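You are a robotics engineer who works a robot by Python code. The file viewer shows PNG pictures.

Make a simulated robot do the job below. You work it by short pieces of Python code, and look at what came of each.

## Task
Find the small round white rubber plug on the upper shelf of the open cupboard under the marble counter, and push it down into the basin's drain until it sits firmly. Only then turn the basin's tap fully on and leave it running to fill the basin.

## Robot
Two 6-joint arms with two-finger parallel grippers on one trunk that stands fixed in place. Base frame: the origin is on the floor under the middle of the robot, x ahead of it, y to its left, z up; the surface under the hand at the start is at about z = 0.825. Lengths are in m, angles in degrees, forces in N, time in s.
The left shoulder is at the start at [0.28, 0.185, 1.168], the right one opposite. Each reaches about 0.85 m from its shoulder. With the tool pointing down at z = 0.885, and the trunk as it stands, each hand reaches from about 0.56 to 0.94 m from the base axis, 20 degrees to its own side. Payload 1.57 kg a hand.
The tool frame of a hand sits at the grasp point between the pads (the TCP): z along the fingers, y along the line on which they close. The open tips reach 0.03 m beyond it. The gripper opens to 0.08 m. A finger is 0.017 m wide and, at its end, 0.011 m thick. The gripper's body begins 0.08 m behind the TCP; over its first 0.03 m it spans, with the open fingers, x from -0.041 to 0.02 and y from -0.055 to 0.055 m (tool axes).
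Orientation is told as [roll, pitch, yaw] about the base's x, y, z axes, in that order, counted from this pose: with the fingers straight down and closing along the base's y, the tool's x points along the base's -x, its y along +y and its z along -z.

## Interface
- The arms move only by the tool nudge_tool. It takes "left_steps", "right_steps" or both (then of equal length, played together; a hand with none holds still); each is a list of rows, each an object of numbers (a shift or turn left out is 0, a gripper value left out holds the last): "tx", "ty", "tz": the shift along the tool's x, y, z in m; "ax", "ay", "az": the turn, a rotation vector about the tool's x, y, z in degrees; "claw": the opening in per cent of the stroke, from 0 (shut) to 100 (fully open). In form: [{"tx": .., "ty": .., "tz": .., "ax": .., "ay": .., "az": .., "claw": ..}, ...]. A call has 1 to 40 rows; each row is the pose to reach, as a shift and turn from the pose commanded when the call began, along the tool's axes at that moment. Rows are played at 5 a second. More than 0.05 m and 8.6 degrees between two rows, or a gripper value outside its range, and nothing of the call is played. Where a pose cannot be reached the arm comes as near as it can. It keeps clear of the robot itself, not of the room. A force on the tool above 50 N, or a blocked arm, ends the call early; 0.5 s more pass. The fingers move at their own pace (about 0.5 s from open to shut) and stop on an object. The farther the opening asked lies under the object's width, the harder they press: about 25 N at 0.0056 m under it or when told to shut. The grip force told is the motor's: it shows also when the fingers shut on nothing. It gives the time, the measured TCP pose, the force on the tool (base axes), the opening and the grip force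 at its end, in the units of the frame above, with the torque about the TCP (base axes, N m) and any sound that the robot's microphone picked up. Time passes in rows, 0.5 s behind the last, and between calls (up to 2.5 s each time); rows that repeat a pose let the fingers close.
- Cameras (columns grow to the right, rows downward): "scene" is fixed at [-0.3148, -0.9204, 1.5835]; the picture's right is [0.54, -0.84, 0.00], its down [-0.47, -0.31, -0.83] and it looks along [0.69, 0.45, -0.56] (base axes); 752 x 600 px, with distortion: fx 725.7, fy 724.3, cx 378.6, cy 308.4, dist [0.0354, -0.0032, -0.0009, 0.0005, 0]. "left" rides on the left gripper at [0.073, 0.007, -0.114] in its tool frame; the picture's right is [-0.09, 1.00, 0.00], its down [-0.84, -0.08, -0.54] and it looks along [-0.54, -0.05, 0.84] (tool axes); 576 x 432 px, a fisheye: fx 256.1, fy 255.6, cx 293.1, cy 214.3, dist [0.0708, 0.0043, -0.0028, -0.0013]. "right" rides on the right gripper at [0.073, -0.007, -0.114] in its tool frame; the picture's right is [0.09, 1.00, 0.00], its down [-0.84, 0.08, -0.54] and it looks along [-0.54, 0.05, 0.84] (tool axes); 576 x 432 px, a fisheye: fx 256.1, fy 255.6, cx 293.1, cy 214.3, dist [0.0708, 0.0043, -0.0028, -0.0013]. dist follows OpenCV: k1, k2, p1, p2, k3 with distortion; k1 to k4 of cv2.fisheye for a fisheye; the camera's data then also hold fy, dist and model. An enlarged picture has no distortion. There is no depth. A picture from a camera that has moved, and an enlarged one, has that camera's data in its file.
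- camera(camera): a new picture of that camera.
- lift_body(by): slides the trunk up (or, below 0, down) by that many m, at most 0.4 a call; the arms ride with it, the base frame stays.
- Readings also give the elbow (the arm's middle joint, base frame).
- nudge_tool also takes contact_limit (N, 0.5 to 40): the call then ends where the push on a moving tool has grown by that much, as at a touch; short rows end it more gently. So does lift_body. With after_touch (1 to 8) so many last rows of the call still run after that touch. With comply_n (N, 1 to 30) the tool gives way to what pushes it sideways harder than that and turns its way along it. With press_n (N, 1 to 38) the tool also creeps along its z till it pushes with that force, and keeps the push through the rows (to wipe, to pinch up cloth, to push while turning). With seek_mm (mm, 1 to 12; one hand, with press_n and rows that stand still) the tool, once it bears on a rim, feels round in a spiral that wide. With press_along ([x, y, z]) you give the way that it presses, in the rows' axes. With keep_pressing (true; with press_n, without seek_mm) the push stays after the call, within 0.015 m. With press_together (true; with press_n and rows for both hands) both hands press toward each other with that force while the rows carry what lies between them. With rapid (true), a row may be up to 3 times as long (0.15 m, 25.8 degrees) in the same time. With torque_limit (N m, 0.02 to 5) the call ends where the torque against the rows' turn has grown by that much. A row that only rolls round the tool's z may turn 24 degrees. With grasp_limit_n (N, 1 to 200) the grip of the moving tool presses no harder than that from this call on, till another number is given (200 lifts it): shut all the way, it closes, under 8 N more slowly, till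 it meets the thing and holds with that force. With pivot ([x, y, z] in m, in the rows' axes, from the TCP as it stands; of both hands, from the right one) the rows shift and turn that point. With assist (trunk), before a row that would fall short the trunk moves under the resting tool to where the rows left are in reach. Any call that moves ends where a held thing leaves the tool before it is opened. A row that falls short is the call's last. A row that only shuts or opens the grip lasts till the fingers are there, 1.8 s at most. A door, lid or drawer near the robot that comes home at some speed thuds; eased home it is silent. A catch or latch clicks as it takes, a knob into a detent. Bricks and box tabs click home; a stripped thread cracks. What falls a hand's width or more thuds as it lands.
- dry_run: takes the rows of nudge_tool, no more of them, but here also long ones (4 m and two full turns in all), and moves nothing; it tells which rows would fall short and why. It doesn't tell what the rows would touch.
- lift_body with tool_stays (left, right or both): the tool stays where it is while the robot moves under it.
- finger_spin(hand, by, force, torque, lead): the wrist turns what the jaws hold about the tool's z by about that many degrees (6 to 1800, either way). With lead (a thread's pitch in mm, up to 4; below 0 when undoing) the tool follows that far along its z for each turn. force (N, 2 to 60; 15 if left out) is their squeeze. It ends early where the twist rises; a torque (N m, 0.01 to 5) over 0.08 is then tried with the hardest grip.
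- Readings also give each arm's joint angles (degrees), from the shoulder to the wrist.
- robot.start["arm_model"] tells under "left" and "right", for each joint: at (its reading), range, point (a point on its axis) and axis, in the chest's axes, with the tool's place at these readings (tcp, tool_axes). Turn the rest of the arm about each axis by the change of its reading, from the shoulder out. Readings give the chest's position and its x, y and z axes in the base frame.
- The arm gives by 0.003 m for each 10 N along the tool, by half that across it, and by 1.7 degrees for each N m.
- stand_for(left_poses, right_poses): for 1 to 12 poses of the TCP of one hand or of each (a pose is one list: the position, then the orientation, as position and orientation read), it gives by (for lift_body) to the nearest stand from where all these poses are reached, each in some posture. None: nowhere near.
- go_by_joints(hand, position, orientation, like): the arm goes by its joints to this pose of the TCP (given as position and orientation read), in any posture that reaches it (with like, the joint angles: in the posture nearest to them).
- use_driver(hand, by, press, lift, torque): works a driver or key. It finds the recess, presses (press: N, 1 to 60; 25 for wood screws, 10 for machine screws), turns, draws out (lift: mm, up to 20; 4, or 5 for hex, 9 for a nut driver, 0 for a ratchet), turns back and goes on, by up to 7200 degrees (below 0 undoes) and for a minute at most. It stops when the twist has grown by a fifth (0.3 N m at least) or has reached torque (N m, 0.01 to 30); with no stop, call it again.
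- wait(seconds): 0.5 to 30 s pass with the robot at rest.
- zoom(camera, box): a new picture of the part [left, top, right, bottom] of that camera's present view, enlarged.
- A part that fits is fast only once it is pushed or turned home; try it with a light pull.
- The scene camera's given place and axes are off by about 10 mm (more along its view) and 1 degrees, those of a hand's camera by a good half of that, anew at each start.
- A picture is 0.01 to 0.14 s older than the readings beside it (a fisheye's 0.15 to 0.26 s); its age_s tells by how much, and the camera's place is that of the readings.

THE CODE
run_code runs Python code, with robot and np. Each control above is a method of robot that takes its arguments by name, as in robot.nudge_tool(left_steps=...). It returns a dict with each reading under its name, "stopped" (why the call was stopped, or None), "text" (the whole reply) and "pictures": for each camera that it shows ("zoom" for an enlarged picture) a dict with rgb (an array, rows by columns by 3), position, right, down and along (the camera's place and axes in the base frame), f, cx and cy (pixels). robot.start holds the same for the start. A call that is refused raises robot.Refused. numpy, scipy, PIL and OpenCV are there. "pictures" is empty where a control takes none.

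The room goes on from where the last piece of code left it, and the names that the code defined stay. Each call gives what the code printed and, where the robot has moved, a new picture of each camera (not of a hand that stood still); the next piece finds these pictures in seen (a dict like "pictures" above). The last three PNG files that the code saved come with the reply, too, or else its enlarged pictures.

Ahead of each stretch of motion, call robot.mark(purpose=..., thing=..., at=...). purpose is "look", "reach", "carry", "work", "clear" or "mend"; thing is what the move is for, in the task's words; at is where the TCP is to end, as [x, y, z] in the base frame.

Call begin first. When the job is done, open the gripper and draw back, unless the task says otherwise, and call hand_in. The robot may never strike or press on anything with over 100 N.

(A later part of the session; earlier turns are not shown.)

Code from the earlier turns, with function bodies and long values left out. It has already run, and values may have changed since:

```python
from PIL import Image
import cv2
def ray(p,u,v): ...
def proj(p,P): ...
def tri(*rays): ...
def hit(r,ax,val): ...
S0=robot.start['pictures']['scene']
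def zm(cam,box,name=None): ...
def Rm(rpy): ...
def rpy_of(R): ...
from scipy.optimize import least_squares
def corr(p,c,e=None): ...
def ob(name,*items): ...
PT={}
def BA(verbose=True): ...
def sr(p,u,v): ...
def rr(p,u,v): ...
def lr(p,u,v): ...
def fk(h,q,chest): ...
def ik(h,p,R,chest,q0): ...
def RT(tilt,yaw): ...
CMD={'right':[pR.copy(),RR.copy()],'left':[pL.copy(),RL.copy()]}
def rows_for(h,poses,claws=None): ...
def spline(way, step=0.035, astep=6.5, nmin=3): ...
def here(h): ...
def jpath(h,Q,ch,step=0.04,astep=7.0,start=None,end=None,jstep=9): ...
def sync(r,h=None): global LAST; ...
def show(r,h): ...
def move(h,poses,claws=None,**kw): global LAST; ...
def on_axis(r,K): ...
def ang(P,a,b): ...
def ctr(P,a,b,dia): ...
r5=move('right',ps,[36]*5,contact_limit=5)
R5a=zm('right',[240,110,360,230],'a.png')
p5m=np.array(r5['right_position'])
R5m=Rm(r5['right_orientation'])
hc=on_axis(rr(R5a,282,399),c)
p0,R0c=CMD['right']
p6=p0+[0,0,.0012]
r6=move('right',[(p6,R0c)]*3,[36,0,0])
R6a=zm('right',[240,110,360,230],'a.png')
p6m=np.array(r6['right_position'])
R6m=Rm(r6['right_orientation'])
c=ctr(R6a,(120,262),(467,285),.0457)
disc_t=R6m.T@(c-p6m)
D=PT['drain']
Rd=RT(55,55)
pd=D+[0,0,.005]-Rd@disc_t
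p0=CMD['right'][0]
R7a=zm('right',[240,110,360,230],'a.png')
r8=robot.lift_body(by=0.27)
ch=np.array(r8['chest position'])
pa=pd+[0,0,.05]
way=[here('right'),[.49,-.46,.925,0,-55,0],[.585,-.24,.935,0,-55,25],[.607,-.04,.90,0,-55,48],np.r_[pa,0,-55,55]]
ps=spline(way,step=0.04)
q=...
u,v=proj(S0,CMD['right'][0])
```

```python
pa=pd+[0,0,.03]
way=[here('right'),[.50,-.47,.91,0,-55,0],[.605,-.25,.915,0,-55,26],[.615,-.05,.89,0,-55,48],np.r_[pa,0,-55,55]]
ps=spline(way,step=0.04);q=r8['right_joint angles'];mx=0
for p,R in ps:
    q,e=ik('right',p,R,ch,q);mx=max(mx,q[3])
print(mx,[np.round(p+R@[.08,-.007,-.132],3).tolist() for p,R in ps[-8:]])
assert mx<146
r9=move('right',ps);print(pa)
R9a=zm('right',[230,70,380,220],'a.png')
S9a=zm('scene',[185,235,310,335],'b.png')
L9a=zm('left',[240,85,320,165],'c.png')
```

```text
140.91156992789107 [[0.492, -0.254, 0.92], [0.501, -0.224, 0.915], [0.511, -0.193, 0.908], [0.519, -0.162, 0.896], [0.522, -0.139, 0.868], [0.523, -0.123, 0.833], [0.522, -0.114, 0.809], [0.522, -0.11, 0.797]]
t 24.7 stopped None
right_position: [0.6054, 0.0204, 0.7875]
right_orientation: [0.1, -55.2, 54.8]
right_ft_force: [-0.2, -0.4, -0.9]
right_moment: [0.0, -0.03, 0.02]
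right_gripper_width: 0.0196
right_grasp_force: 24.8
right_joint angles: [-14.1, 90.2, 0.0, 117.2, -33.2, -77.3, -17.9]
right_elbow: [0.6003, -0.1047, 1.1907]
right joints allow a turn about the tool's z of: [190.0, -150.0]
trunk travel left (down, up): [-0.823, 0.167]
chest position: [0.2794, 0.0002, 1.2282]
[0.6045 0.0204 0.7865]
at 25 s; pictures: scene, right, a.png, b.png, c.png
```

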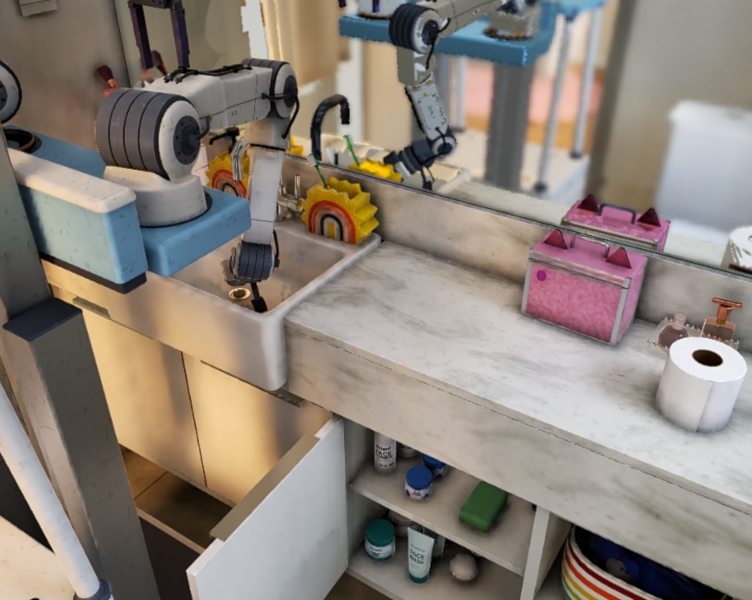

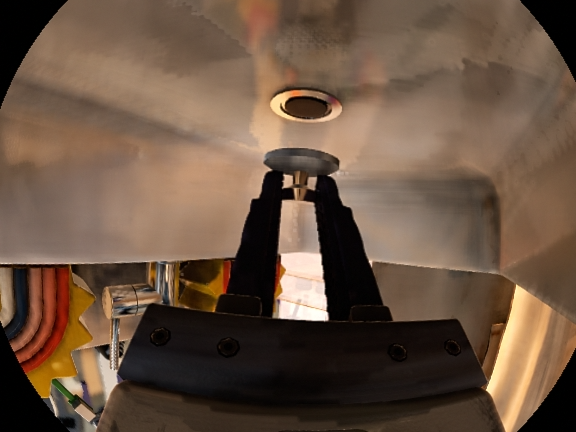

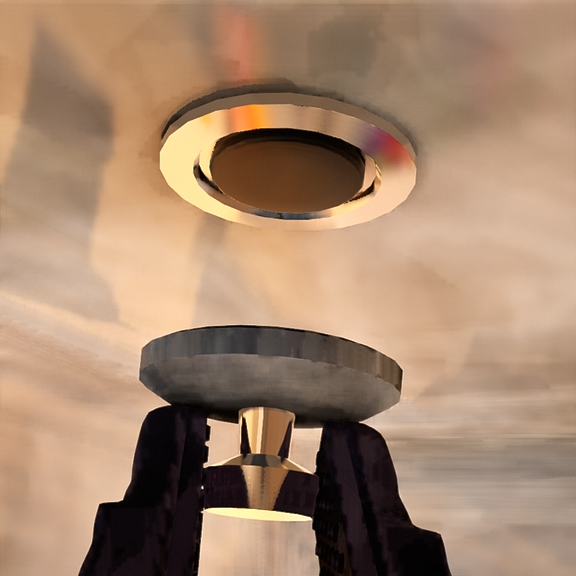

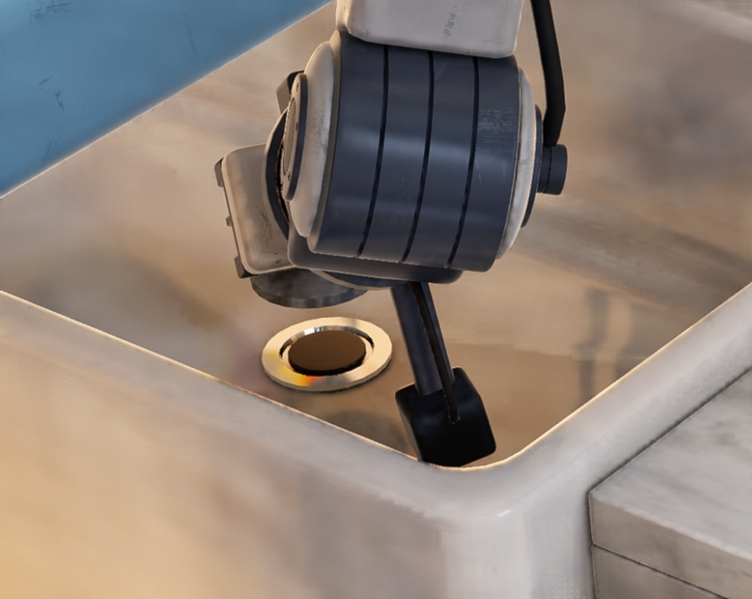

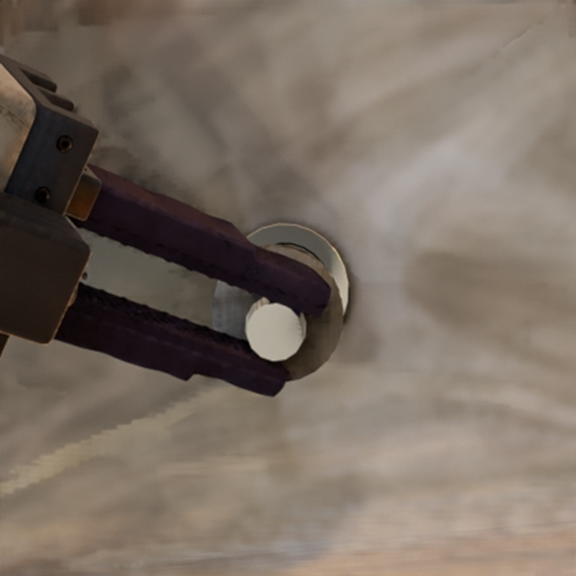

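```python
def circ_fit(obs,c0,r0,fix_r=None):
    def f(x):
        r_=fix_r or x[3]
        return [np.linalg.norm(hit(ry,2,x[2])[:2]-x[:2])-r_ for ry in obs]+[(x[3]-r0)*1e-3]
    s=least_squares(f,np.r_[c0,r0],x_scale=.001);return s.x,np.round(s.fun*1000,1)
ringL=[lr(L9a,*uv) for uv in [(288,223),(349.5,287),(248,237),(332,243),(345,310)]]
ringR=[rr(R9a,*uv) for uv in [(160,160),(416,174),(285,104),(295,230.5)]]
discL=[lr(L9a,*uv) for uv in [(214,312),(343.5,314),(279,245.5),(290,380.5),(325,361)]]
discR=[rr(R9a,*uv) for uv in [(139,374),(401,393),(272,354.5)]]
xd,fd=circ_fit(ringL+ringR,D,.023);xp,fp=circ_fit(discL+discR,D+[0,0,.035],.023)
print('drain',xd,fd);print('plug',xp,fp);print('offset',xd-xp)
print('knob',tri(lr(L9a,273.5,332),rr(R9a,258,514)))
p9m=np.array(r9['right_position']);R9m=Rm(r9['right_orientation']);print(p9m+R9m@disc_t)
R9b=zm('right',[60,250,200,400],'a.png')
```

```text
drain [0.6154 0.0357 0.7199 0.0227] [-0.3  0.1 -0.1 -0.1 -0.1 -0.1  0.3  0.2  0.1 -0. ]
plug [0.6151 0.0343 0.7591 0.0229] [ 0.1 -0.5 -0.6  0.9 -0.  -0.7  0.8  0.  -0. ]
offset [ 0.0003  0.0014 -0.0393 -0.0002]
knob (array([0.6152, 0.0336, 0.7813]), [0.0011, 0.0011])
[0.6161 0.0348 0.7591]
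at 25 s; pictures: a.png
```

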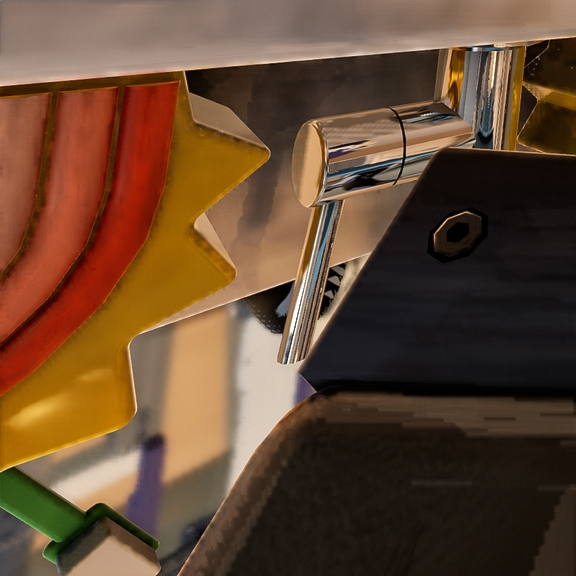

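```python
p0,R0c=CMD['right']
ps=[(p0+[.0003,.0013,-dz],R0c) for dz in (.008,.016,.023,.027,.030,.032,.033,.034,.035,.036,.037,.038)]
r10=move('right',ps,contact_limit=4)
R10a=zm('right',[240,110,360,230],'a.png')
L10a=zm('left',[250,95,310,155],'c.png')
```

```text
t 27.1 stopped stopped in row 8 (right hand): the force on the tool changed by as much as was asked; the commanded pose now lies on the row's line, as far along as the tool got
right_position: [0.6046, 0.023, 0.7563]
right_orientation: [0.1, -55.2, 54.8]
right_ft_force: [-0.5, -0.4, 0.3]
right_moment: [0.01, 0.0, -0.02]
right_gripper_width: 0.0196
right_grasp_force: 25.2
right_joint angles: [-14.8, 95.7, 0.0, 110.7, -32.9, -76.6, -17.1]
right_elbow: [0.592, -0.1029, 1.1605]
right joints allow a turn about the tool's z of: [190.0, -150.0]
trunk travel left (down, up): [-0.823, 0.167]
chest position: [0.2794, 0.0002, 1.2282]
stopped in row 8 (right hand): the force on the tool changed by as much as was asked; the commanded pose now lies on the row's line, as far along as the tool got
at 27 s; pictures: scene, right, a.png, c.png
```

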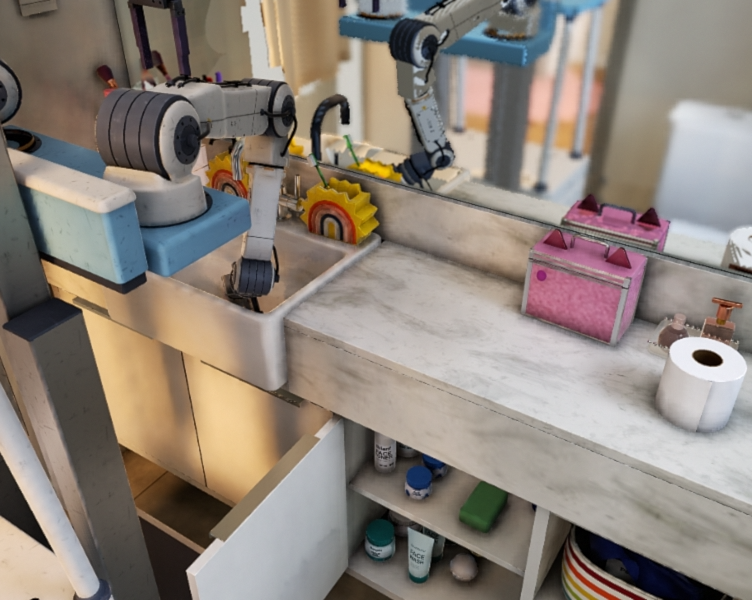

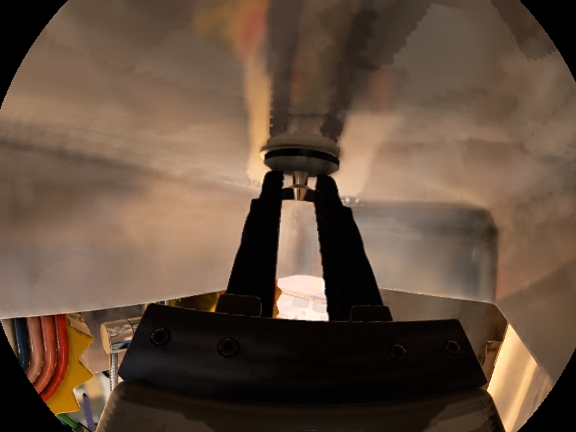

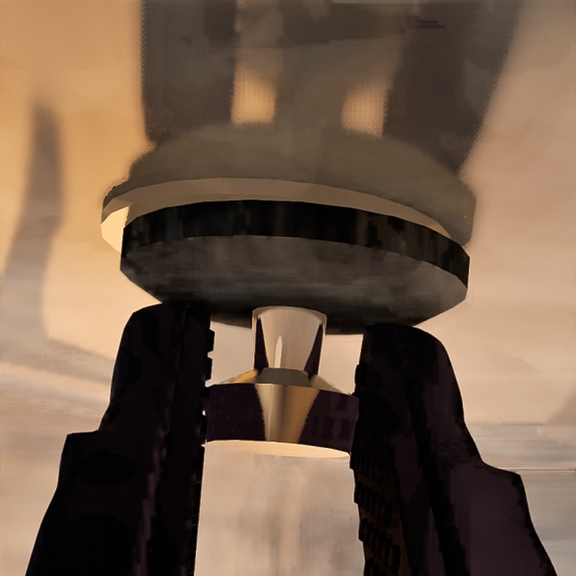

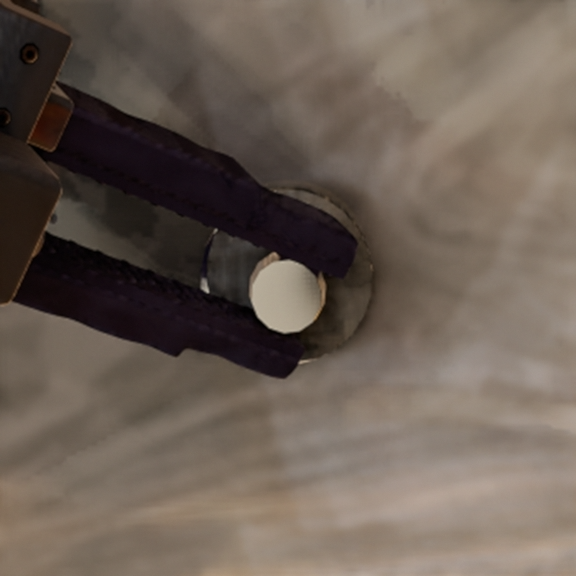

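```python
p0,R0c=CMD['right']
robot.mark(purpose="work",thing="small round white rubber plug",at=[float(x) for x in p0+[.0018,-.0015,-.003]])
r11=move('right',[(p0+[.0009,-.0008,.0002],R0c),(p0+[.0018,-.0015,0],R0c)])
R11a=zm('right',[255,120,345,210],'a.png')
L11a=zm('left',[255,100,305,150],'c.png')
```

```text
t 28.0 stopped None
right_position: [0.6065, 0.0236, 0.7555]
right_orientation: [0.0, -55.1, 54.8]
right_ft_force: [0.5, 0.5, -0.8]
right_moment: [-0.02, 0.01, 0.01]
right_gripper_width: 0.0196
right_grasp_force: 25.1
right_joint angles: [-14.6, 95.5, 0.0, 110.7, -33.0, -76.3, -17.0]
right_elbow: [0.594, -0.1028, 1.161]
right joints allow a turn about the tool's z of: [190.0, -150.0]
trunk travel left (down, up): [-0.823, 0.167]
chest position: [0.2794, 0.0002, 1.2282]
at 28 s; pictures: scene, a.png, c.png
```

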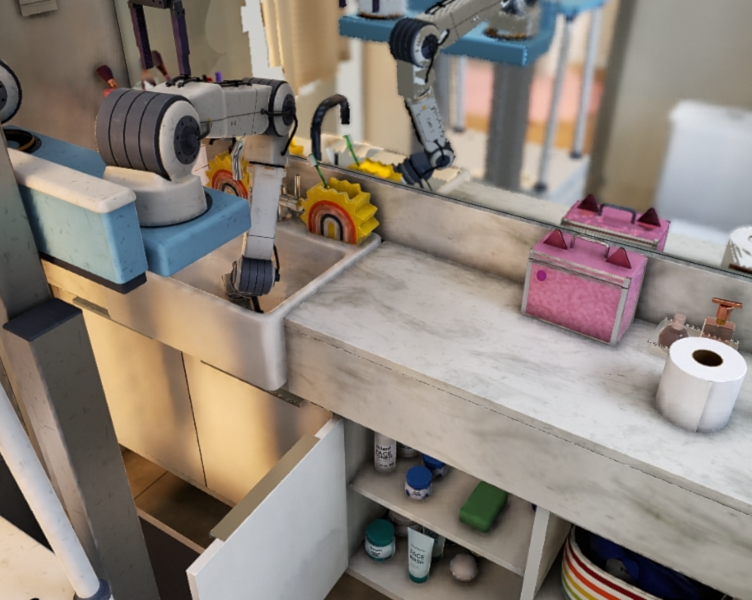

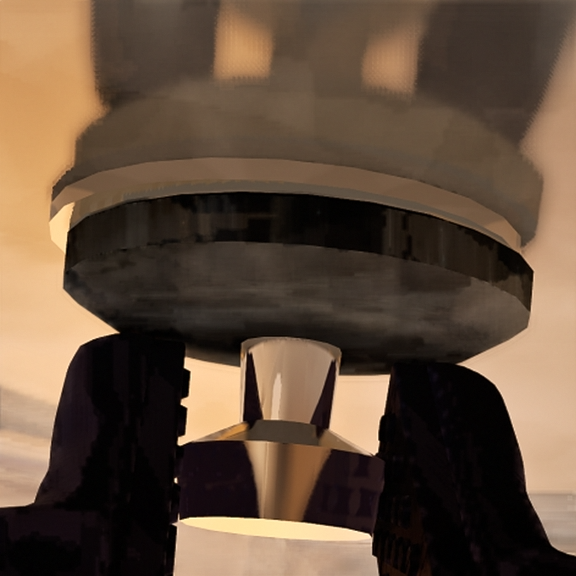

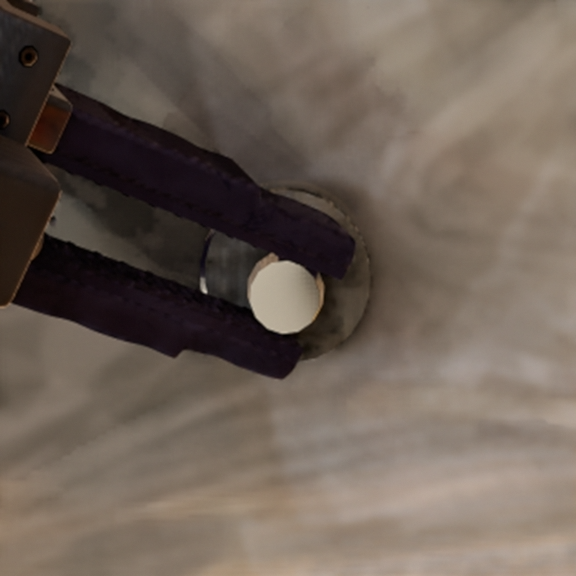

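```python
p0,R0c=CMD['right']
r12=move('right',[(p0+[.0009,-.0014,0],R0c),(p0+[.0011,-.0017,-.0008],R0c)])
R12a=zm('right',[255,120,345,210],'a.png')
L12a=zm('left',[255,100,305,150],'c.png')
```

```text
t 28.8 stopped None
right_position: [0.6079, 0.0207, 0.7541]
right_orientation: [0.2, -55.2, 54.7]
right_ft_force: [-0.1, 0.5, 0.5]
right_moment: [0.03, 0.01, 0.01]
right_gripper_width: 0.0196
right_grasp_force: 24.4
right_joint angles: [-13.9, 95.5, 0.0, 110.4, -33.7, -76.0, -17.1]
right_elbow: [0.5917, -0.1066, 1.161]
right joints allow a turn about the tool's z of: [190.0, -150.0]
trunk travel left (down, up): [-0.823, 0.167]
chest position: [0.2794, 0.0002, 1.2282]
at 29 s; pictures: scene, a.png, c.png
```

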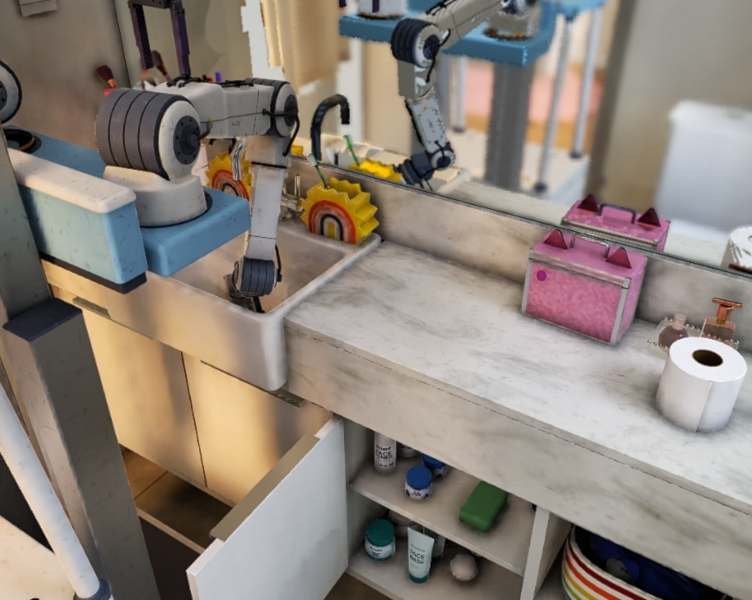

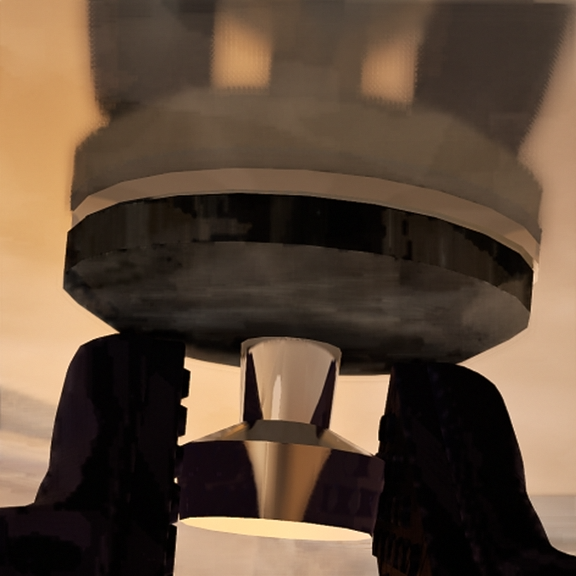

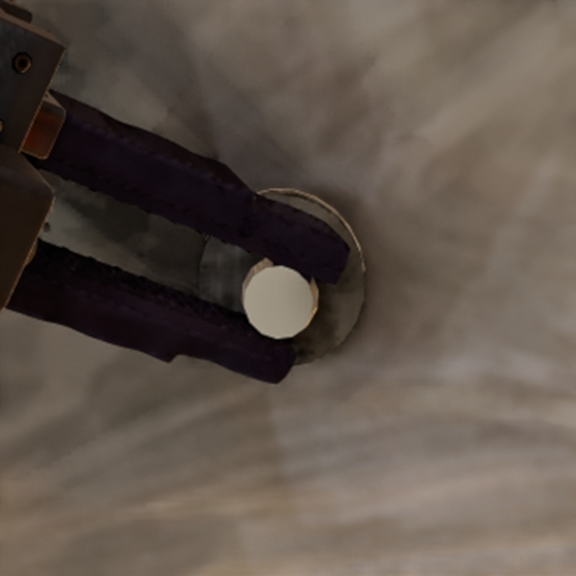

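```python
p0,R0c=CMD['right'];p_seat=p0.copy();R_seat=R0c.copy()
dn=[float(x) for x in R0c.T@[0,0,-1]]
r13=move('right',[(p0,R0c)]*8,press_n=25,press_along=dn)
R13a=zm('right',[255,120,345,210],'a.png')
L13a=zm('left',[255,100,305,150],'c.png')
```

```text
t 30.5 stopped None
right_position: [0.6088, 0.0206, 0.7527]
right_orientation: [-0.1, -56.3, 55.1]
right_ft_force: [-2.3, -0.7, 24.5]
right_mean force: [-3.15, -1.4, 21.12]
right_moment: [0.36, -0.2, 0.04]
right_gripper_width: 0.0196
right_grasp_force: 25.3
right_joint angles: [-13.2, 96.4, 0.0, 109.5, -34.7, -76.8, -17.4]
right_elbow: [0.5941, -0.1106, 1.1569]
right joints allow a turn about the tool's z of: [190.0, -150.0]
trunk travel left (down, up): [-0.823, 0.167]
chest position: [0.2793, -0.0007, 1.2278]
at 31 s; pictures: scene, a.png, c.png
```

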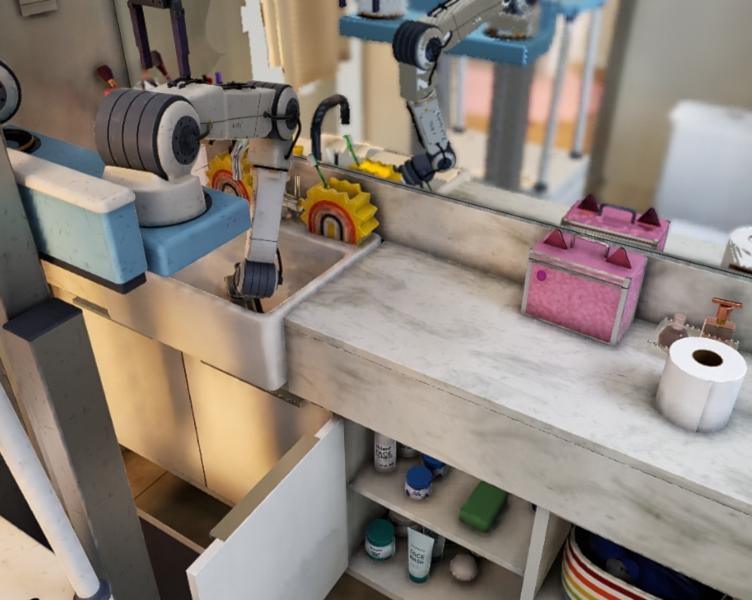

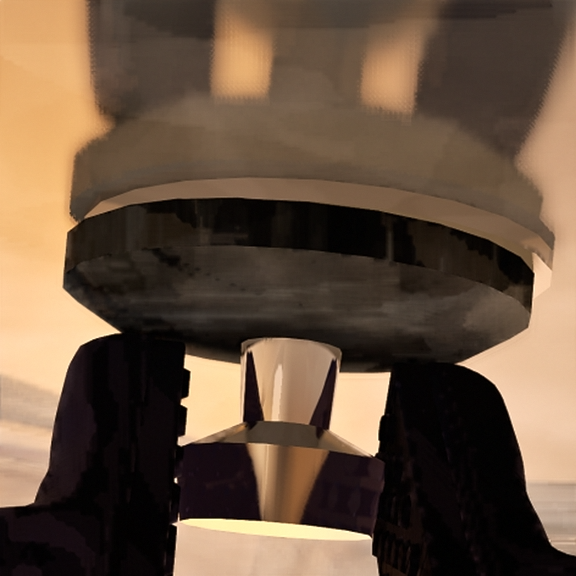

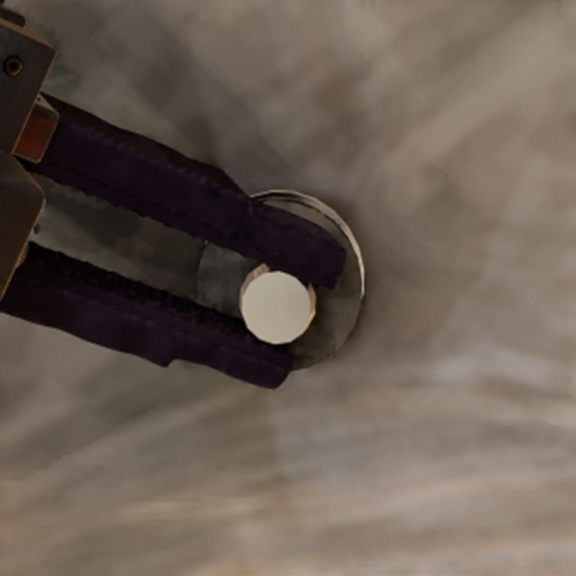

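```python
def step_z(dz,n=3):
    p0,R0c=CMD['right']
    r=robot.nudge_tool(right_steps=rows_for('right',[(p0+[0,0,dz],R0c)]*n));CMD['right'][0]=p0+[0,0,dz]
    print(dz,r['stopped'],r['right_position'],r['right_orientation'],r['right_ft_force'],r.get('right_mean force'),[l for l in r['text'].split('\n') if 'sound' in l or 'click' in l])
    return r
tot=0;dz=.002
for i in range(6):
    r14=step_z(dz);tot+=dz;fz=r14['right_ft_force'][2]
    if fz<-3 or r14['right_position'][2]>0.7565: break
    dz=float(np.clip((fz+4)*0.00022,.001,.004))
R14a=zm('right',[255,120,345,210],'a.png')
L14a=zm('left',[255,100,305,150],'c.png')
```

```text
0.002 None [0.609, 0.0207, 0.7528] [-0.1, -56.0, 55.1] [-2.7, -0.5, 18.7] [-2.9, -0.51, 18.5] []
0.004 None [0.6092, 0.0209, 0.7532] [0.0, -55.5, 55.0] [-0.1, -0.3, 6.1] [-0.66, 0.0, 8.68] []
0.002222 None [0.6086, 0.0207, 0.7541] [0.1, -55.4, 55.0] [0.4, 1.2, 4.1] [-0.17, 0.64, 4.31] []
0.001782 None [0.6081, 0.0203, 0.7544] [0.2, -54.9, 54.8] [-0.2, 0.8, 0.2] [1.02, 0.36, 1.32] []
0.001 None [0.6073, 0.0202, 0.7576] [0.0, -54.8, 54.8] [-0.1, -0.6, -1.2] [0.08, 0.43, -0.06] []
at 34 s; pictures: scene, a.png, c.png
```

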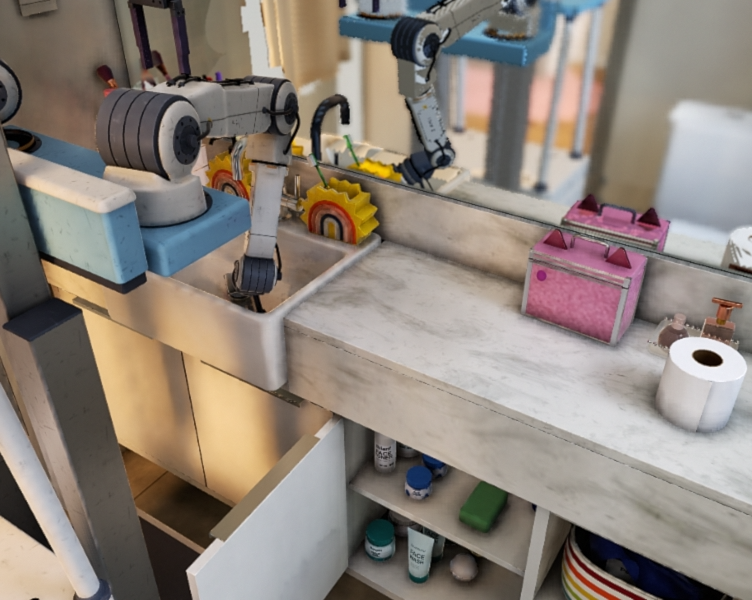

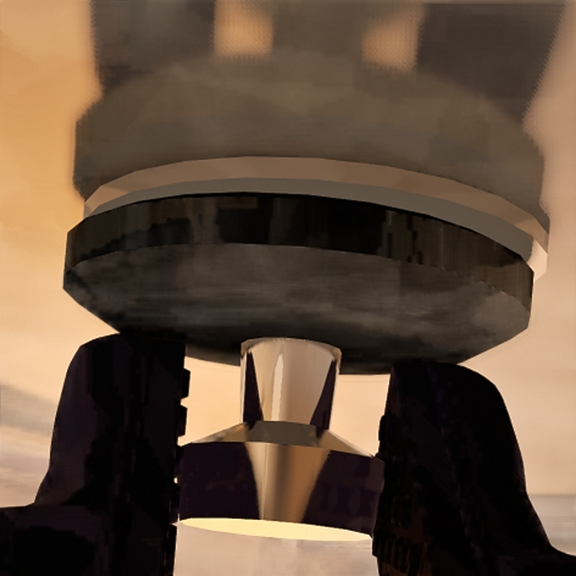

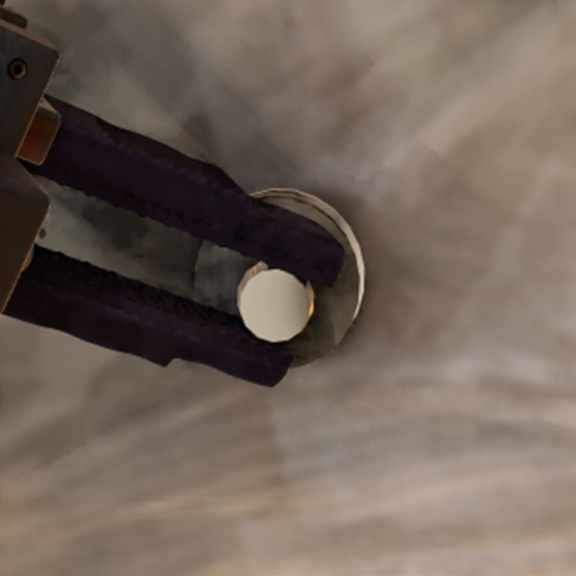

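```python
def same(P,Q):
    q=dict(P)
    for k in ('position','right','down','along'): q[k]=Q[k]
    return q
def knob_px(P):
    g=cv2.GaussianBlur(cv2.cvtColor(P['rgb'],cv2.COLOR_RGB2GRAY),(0,0),1).astype(float)
    return g
for P in (L9a,L10a,L11a,L12a,L13a,L14a): print(P['position'],P['along'],P['f'],P['cx'],P['cy'])
def f2(x): return [np.linalg.norm(hit(ry,2,.72)[:2]-x[:2])-x[2] for ry in ringL]
xr=least_squares(f2,[.615,.035,.023]).x;print('ring from left',xr)
for nm,P,uv,h in [('10',L10a,(286.5,296.5),.0295),('11',L11a,(284.5,297),.029),('12',L12a,(279.5,302),.028),('13',L13a,(277,307.5),.027),('14',L14a,(274.5,305),.0285)]:
    print(nm,(hit(lr(same(P,L9a),*uv),2,.72+h)[:2]-xd[:2])*1000)
def big(P,box,s=4): return cv2.resize(P['rgb'][box[1]:box[3],box[0]:box[2]],None,fx=s,fy=s,interpolation=cv2.INTER_CUBIC)
def gam(a,g=.55): return (255*(a/255.)**g).astype(np.uint8)
Image.fromarray(np.vstack([gam(big(P,(30,130,570,330),2)) for P in (R12a,R13a,R14a)])).save('a.png')
Image.fromarray(np.vstack([gam(big(P,(100,170,490,300),3)) for P in (R6a,R7a)])).save('b.png')
S14a=zm('scene',[190,245,300,335],'c.png')
```

```text
[0.4763 0.0809 1.3445] [ 0.5398 -0.0506 -0.8403] 1624.4 379.1 892.1
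[0.4763 0.0809 1.3445] [ 0.5396 -0.0506 -0.8404] 2148.8 406.0 1077.0
[0.4763 0.0809 1.3445] [ 0.5397 -0.0507 -0.8404] 2148.8 405.0 1073.0
[0.4763 0.0809 1.3445] [ 0.5397 -0.0507 -0.8404] 2148.8 405.0 1073.0
[0.4749 0.0796 1.3453] [ 0.5415 -0.0505 -0.8391] 2148.8 405.0 1073.0
[0.4769 0.0807 1.3436] [ 0.5398 -0.049  -0.8404] 2148.8 405.0 1073.0
ring from left [0.6154 0.0357 0.0225]
10 [-1.323   1.5744]
11 [-0.0814  1.1208]
12 [ 1.298 -0.459]
13 [ 2.8825 -1.3927]
14 [ 1.8224 -1.8656]
at 34 s; pictures: a.png, b.png, c.png
```

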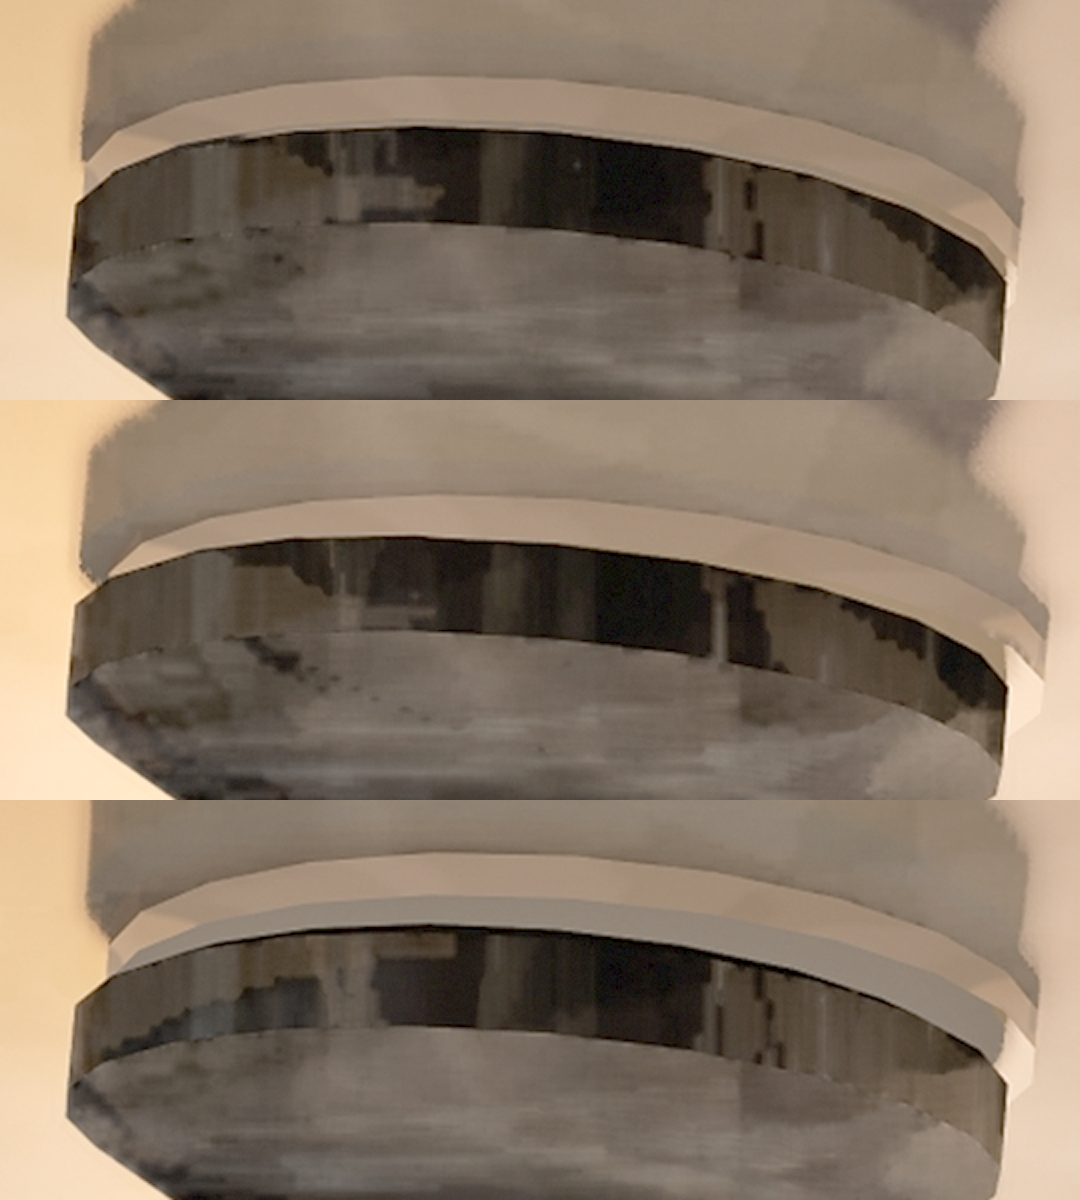

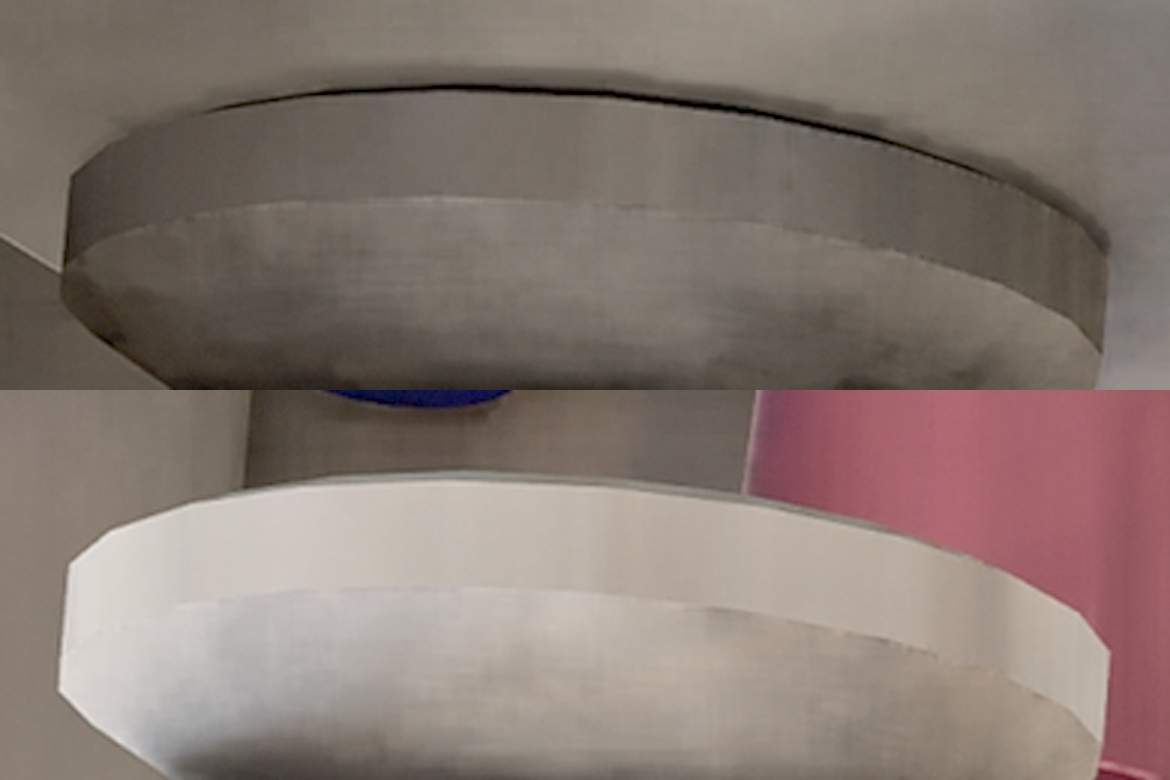

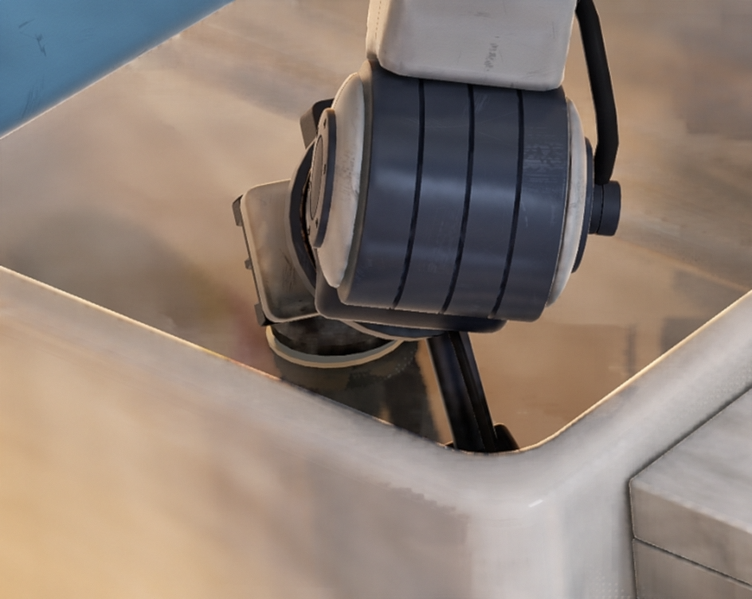

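```python
p0,R0c=CMD['right']
robot.mark(purpose="work",thing="small round white rubber plug",at=[0.606,0.022,0.753])
o=np.array([-.0018,.0019,0])
ps=[(p0+o*a+[0,0,dz],R0c) for a,dz in [(.1,.006),(.5,.014),(1,.018),(1,.014),(1,.007),(1,.003)]]
r15=move('right',ps)
R15a=zm('right',[255,120,345,210],'a.png')
L15a=zm('left',[255,100,305,150],'c.png')
```

```text
t 35.7 stopped None
right_position: [0.6054, 0.0241, 0.7583]
right_orientation: [0.0, -54.8, 54.8]
right_ft_force: [0.2, -1.5, 0.4]
right_moment: [-0.02, -0.02, 0.0]
right_gripper_width: 0.0196
right_grasp_force: 24.7
right_joint angles: [-14.8, 94.8, 0.0, 111.5, -32.9, -76.1, -17.0]
right_elbow: [0.5933, -0.1, 1.1651]
right joints allow a turn about the tool's z of: [190.0, -150.0]
trunk travel left (down, up): [-0.823, 0.167]
chest position: [0.2812, 0.0004, 1.2283]
at 36 s; pictures: scene, right, a.png, c.png
```

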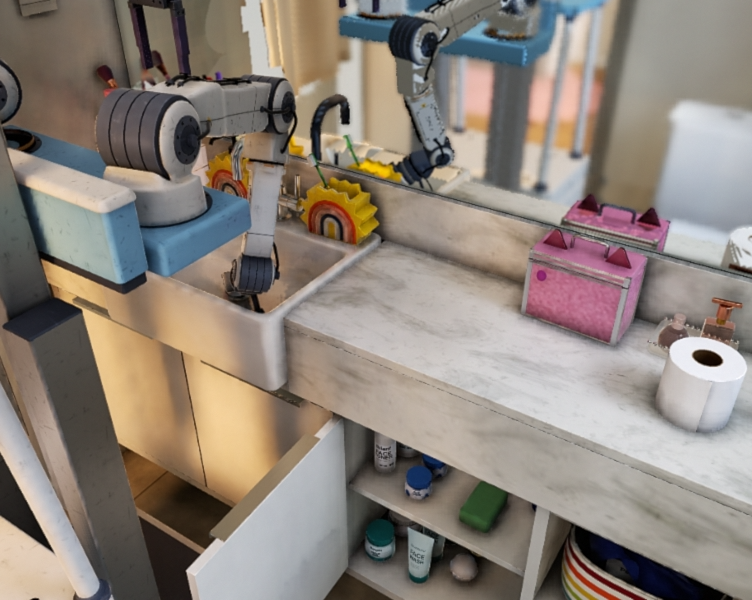

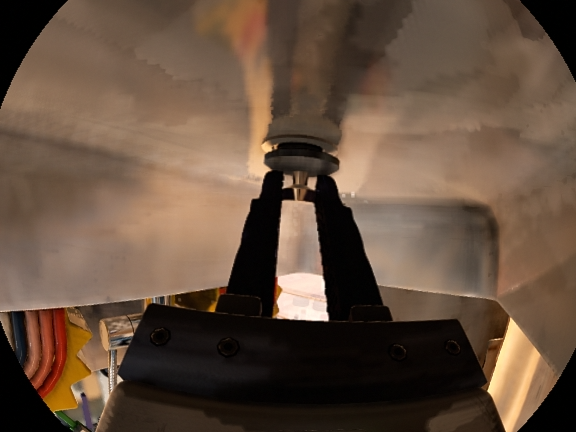

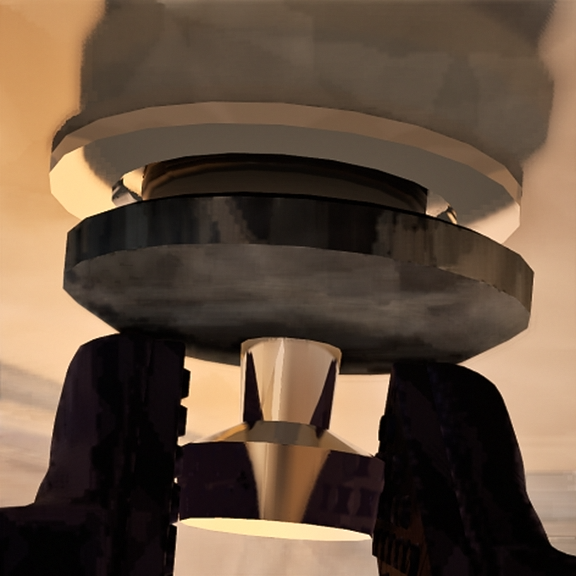

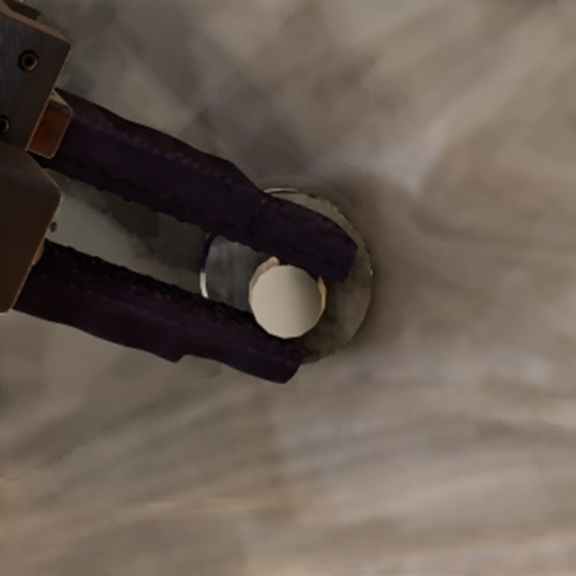

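```python
print((hit(lr(same(L15a,L9a),286.5,301.5),2,.753)[:2]-xd[:2])*1000)
p0,R0c=CMD['right']
o=np.array([-.0003,-.0016,0])
r16=move('right',[(p0+o+[0,0,-dz],R0c) for dz in (.002,.0045,.0062)])
R16a=zm('right',[255,120,345,210]);L16a=zm('left',[255,100,305,150])
p0,R0c=CMD['right']
r17=move('right',[(p0+[-.0005,0,0],R0c)]*10,press_n=36,press_along=dn)
R17a=zm('right',[255,120,345,210]);L17a=zm('left',[255,100,305,150])
Image.fromarray(np.hstack([R16a['rgb'],L16a['rgb']])).save('a.png');Image.fromarray(np.hstack([R17a['rgb'],L17a['rgb']])).save('b.png')
```

```text
[0.2217 1.7811]
t 36.7 stopped None
right_position: [0.6056, 0.0219, 0.7547]
right_orientation: [0.1, -55.3, 54.9]
right_ft_force: [-1.2, -0.3, 5.9]
right_moment: [0.12, -0.11, 0.05]
right_gripper_width: 0.0196
right_grasp_force: 24.9
right_joint angles: [-14.1, 95.7, 0.0, 110.6, -33.6, -76.3, -17.3]
right_elbow: [0.5943, -0.1043, 1.162]
right joints allow a turn about the tool's z of: [190.0, -150.0]
trunk travel left (down, up): [-0.823, 0.167]
chest position: [0.281, 0.0004, 1.2285]
t 38.8 stopped None
right_position: [0.6056, 0.0207, 0.7544]
right_orientation: [-0.2, -56.9, 55.2]
right_ft_force: [-4.4, -2.2, 35.5]
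right_mean force: [-4.57, -2.04, 33.21]
right_moment: [0.48, -0.26, 0.02]
right_gripper_width: 0.0196
right_grasp_force: 24.8
right_joint angles: [-13.3, 96.9, 0.0, 109.4, -34.8, -77.7, -17.6]
right_elbow: [0.5922, -0.1122, 1.153]
right joints allow a turn about the tool's z of: [190.0, -150.0]
trunk travel left (down, up): [-0.823, 0.167]
chest position: [0.2792, 0.0001, 1.2281]
at 39 s; pictures: scene, right, a.png, b.png
```

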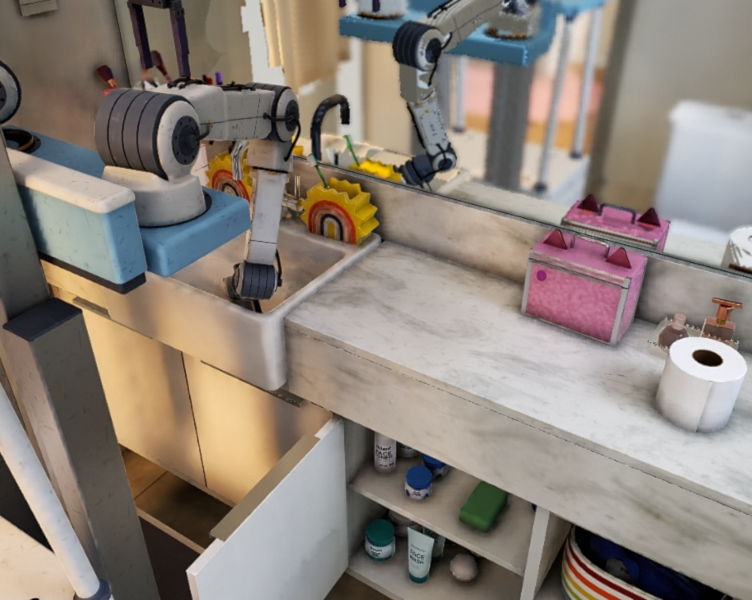

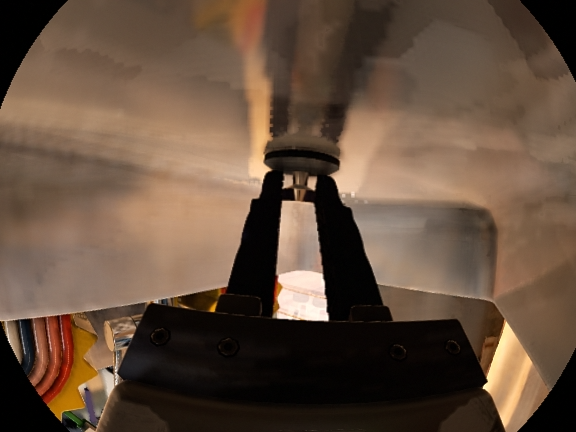

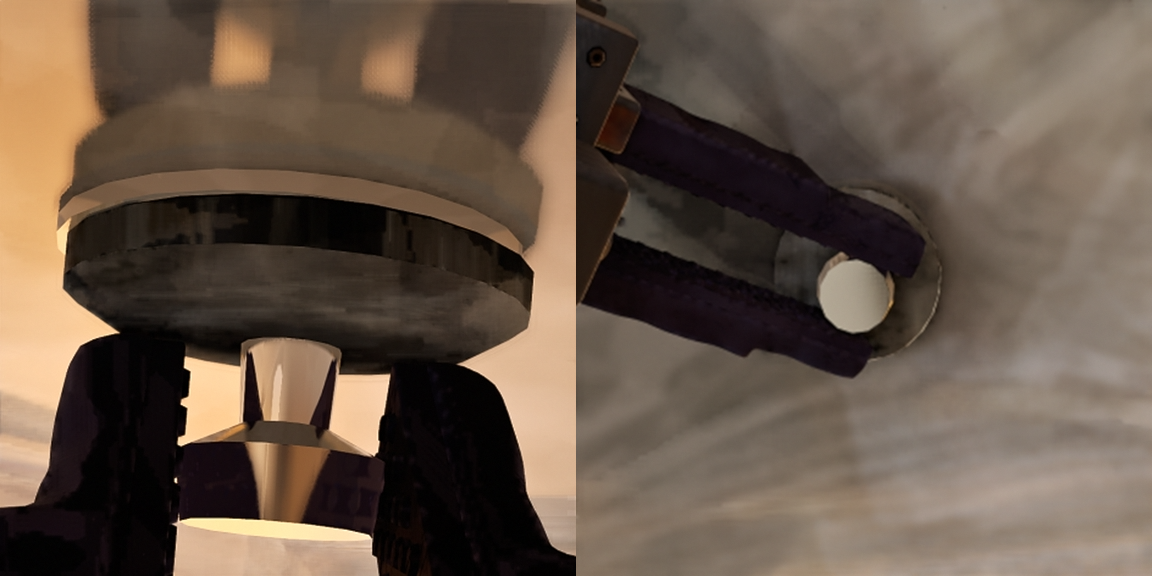

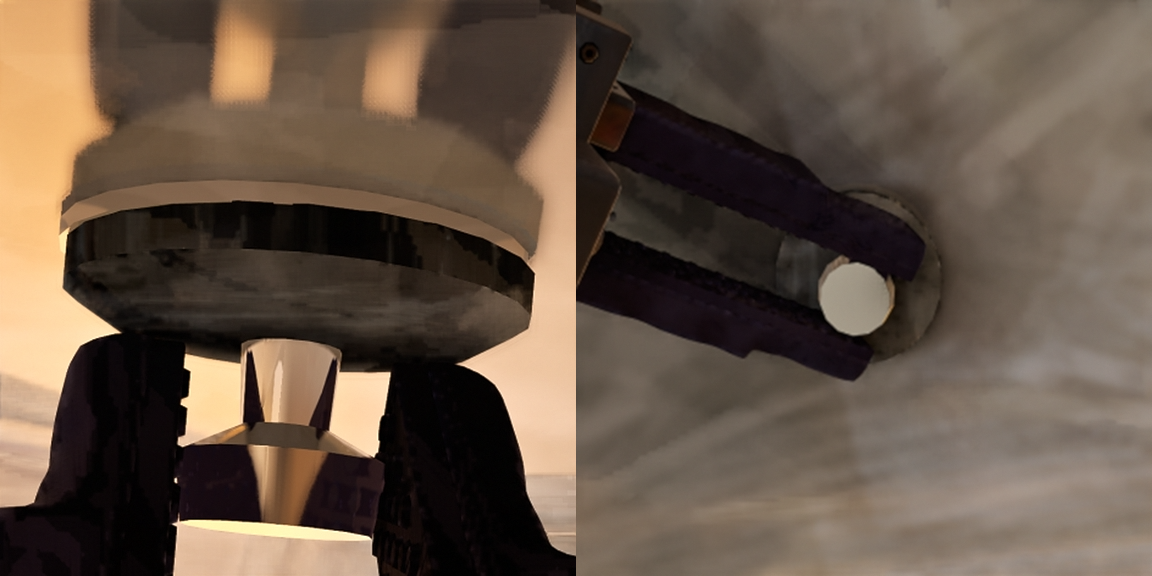

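```python
p0,_=CMD['right'];CMD['right']=[p0,R_seat]
r18=move('right',[(p0+[0,0,dz],R_seat) for dz in (.004,.008,.011,.013,.013,.013)])
R18a=zm('right',[255,120,345,210]);L18a=zm('left',[255,100,305,150])
Image.fromarray(np.hstack([R18a['rgb'],L18a['rgb']])).save('a.png')
```

```text
t 40.1 stopped None
right_position: [0.6068, 0.0212, 0.7541]
right_orientation: [0.2, -54.9, 54.9]
right_ft_force: [1.1, 0.8, 0.8]
right_mean force: [0.03, 0.61, 0.21]
right_moment: [0.06, -0.02, -0.01]
right_gripper_width: 0.0196
right_grasp_force: 24.8
right_joint angles: [-14.3, 95.3, 0.0, 110.7, -33.3, -75.8, -17.1]
right_elbow: [0.5955, -0.1082, 1.163]
right joints allow a turn about the tool's z of: [190.0, -150.0]
trunk travel left (down, up): [-0.823, 0.167]
chest position: [0.28, 0.0001, 1.2274]
at 40 s; pictures: scene, a.png
```

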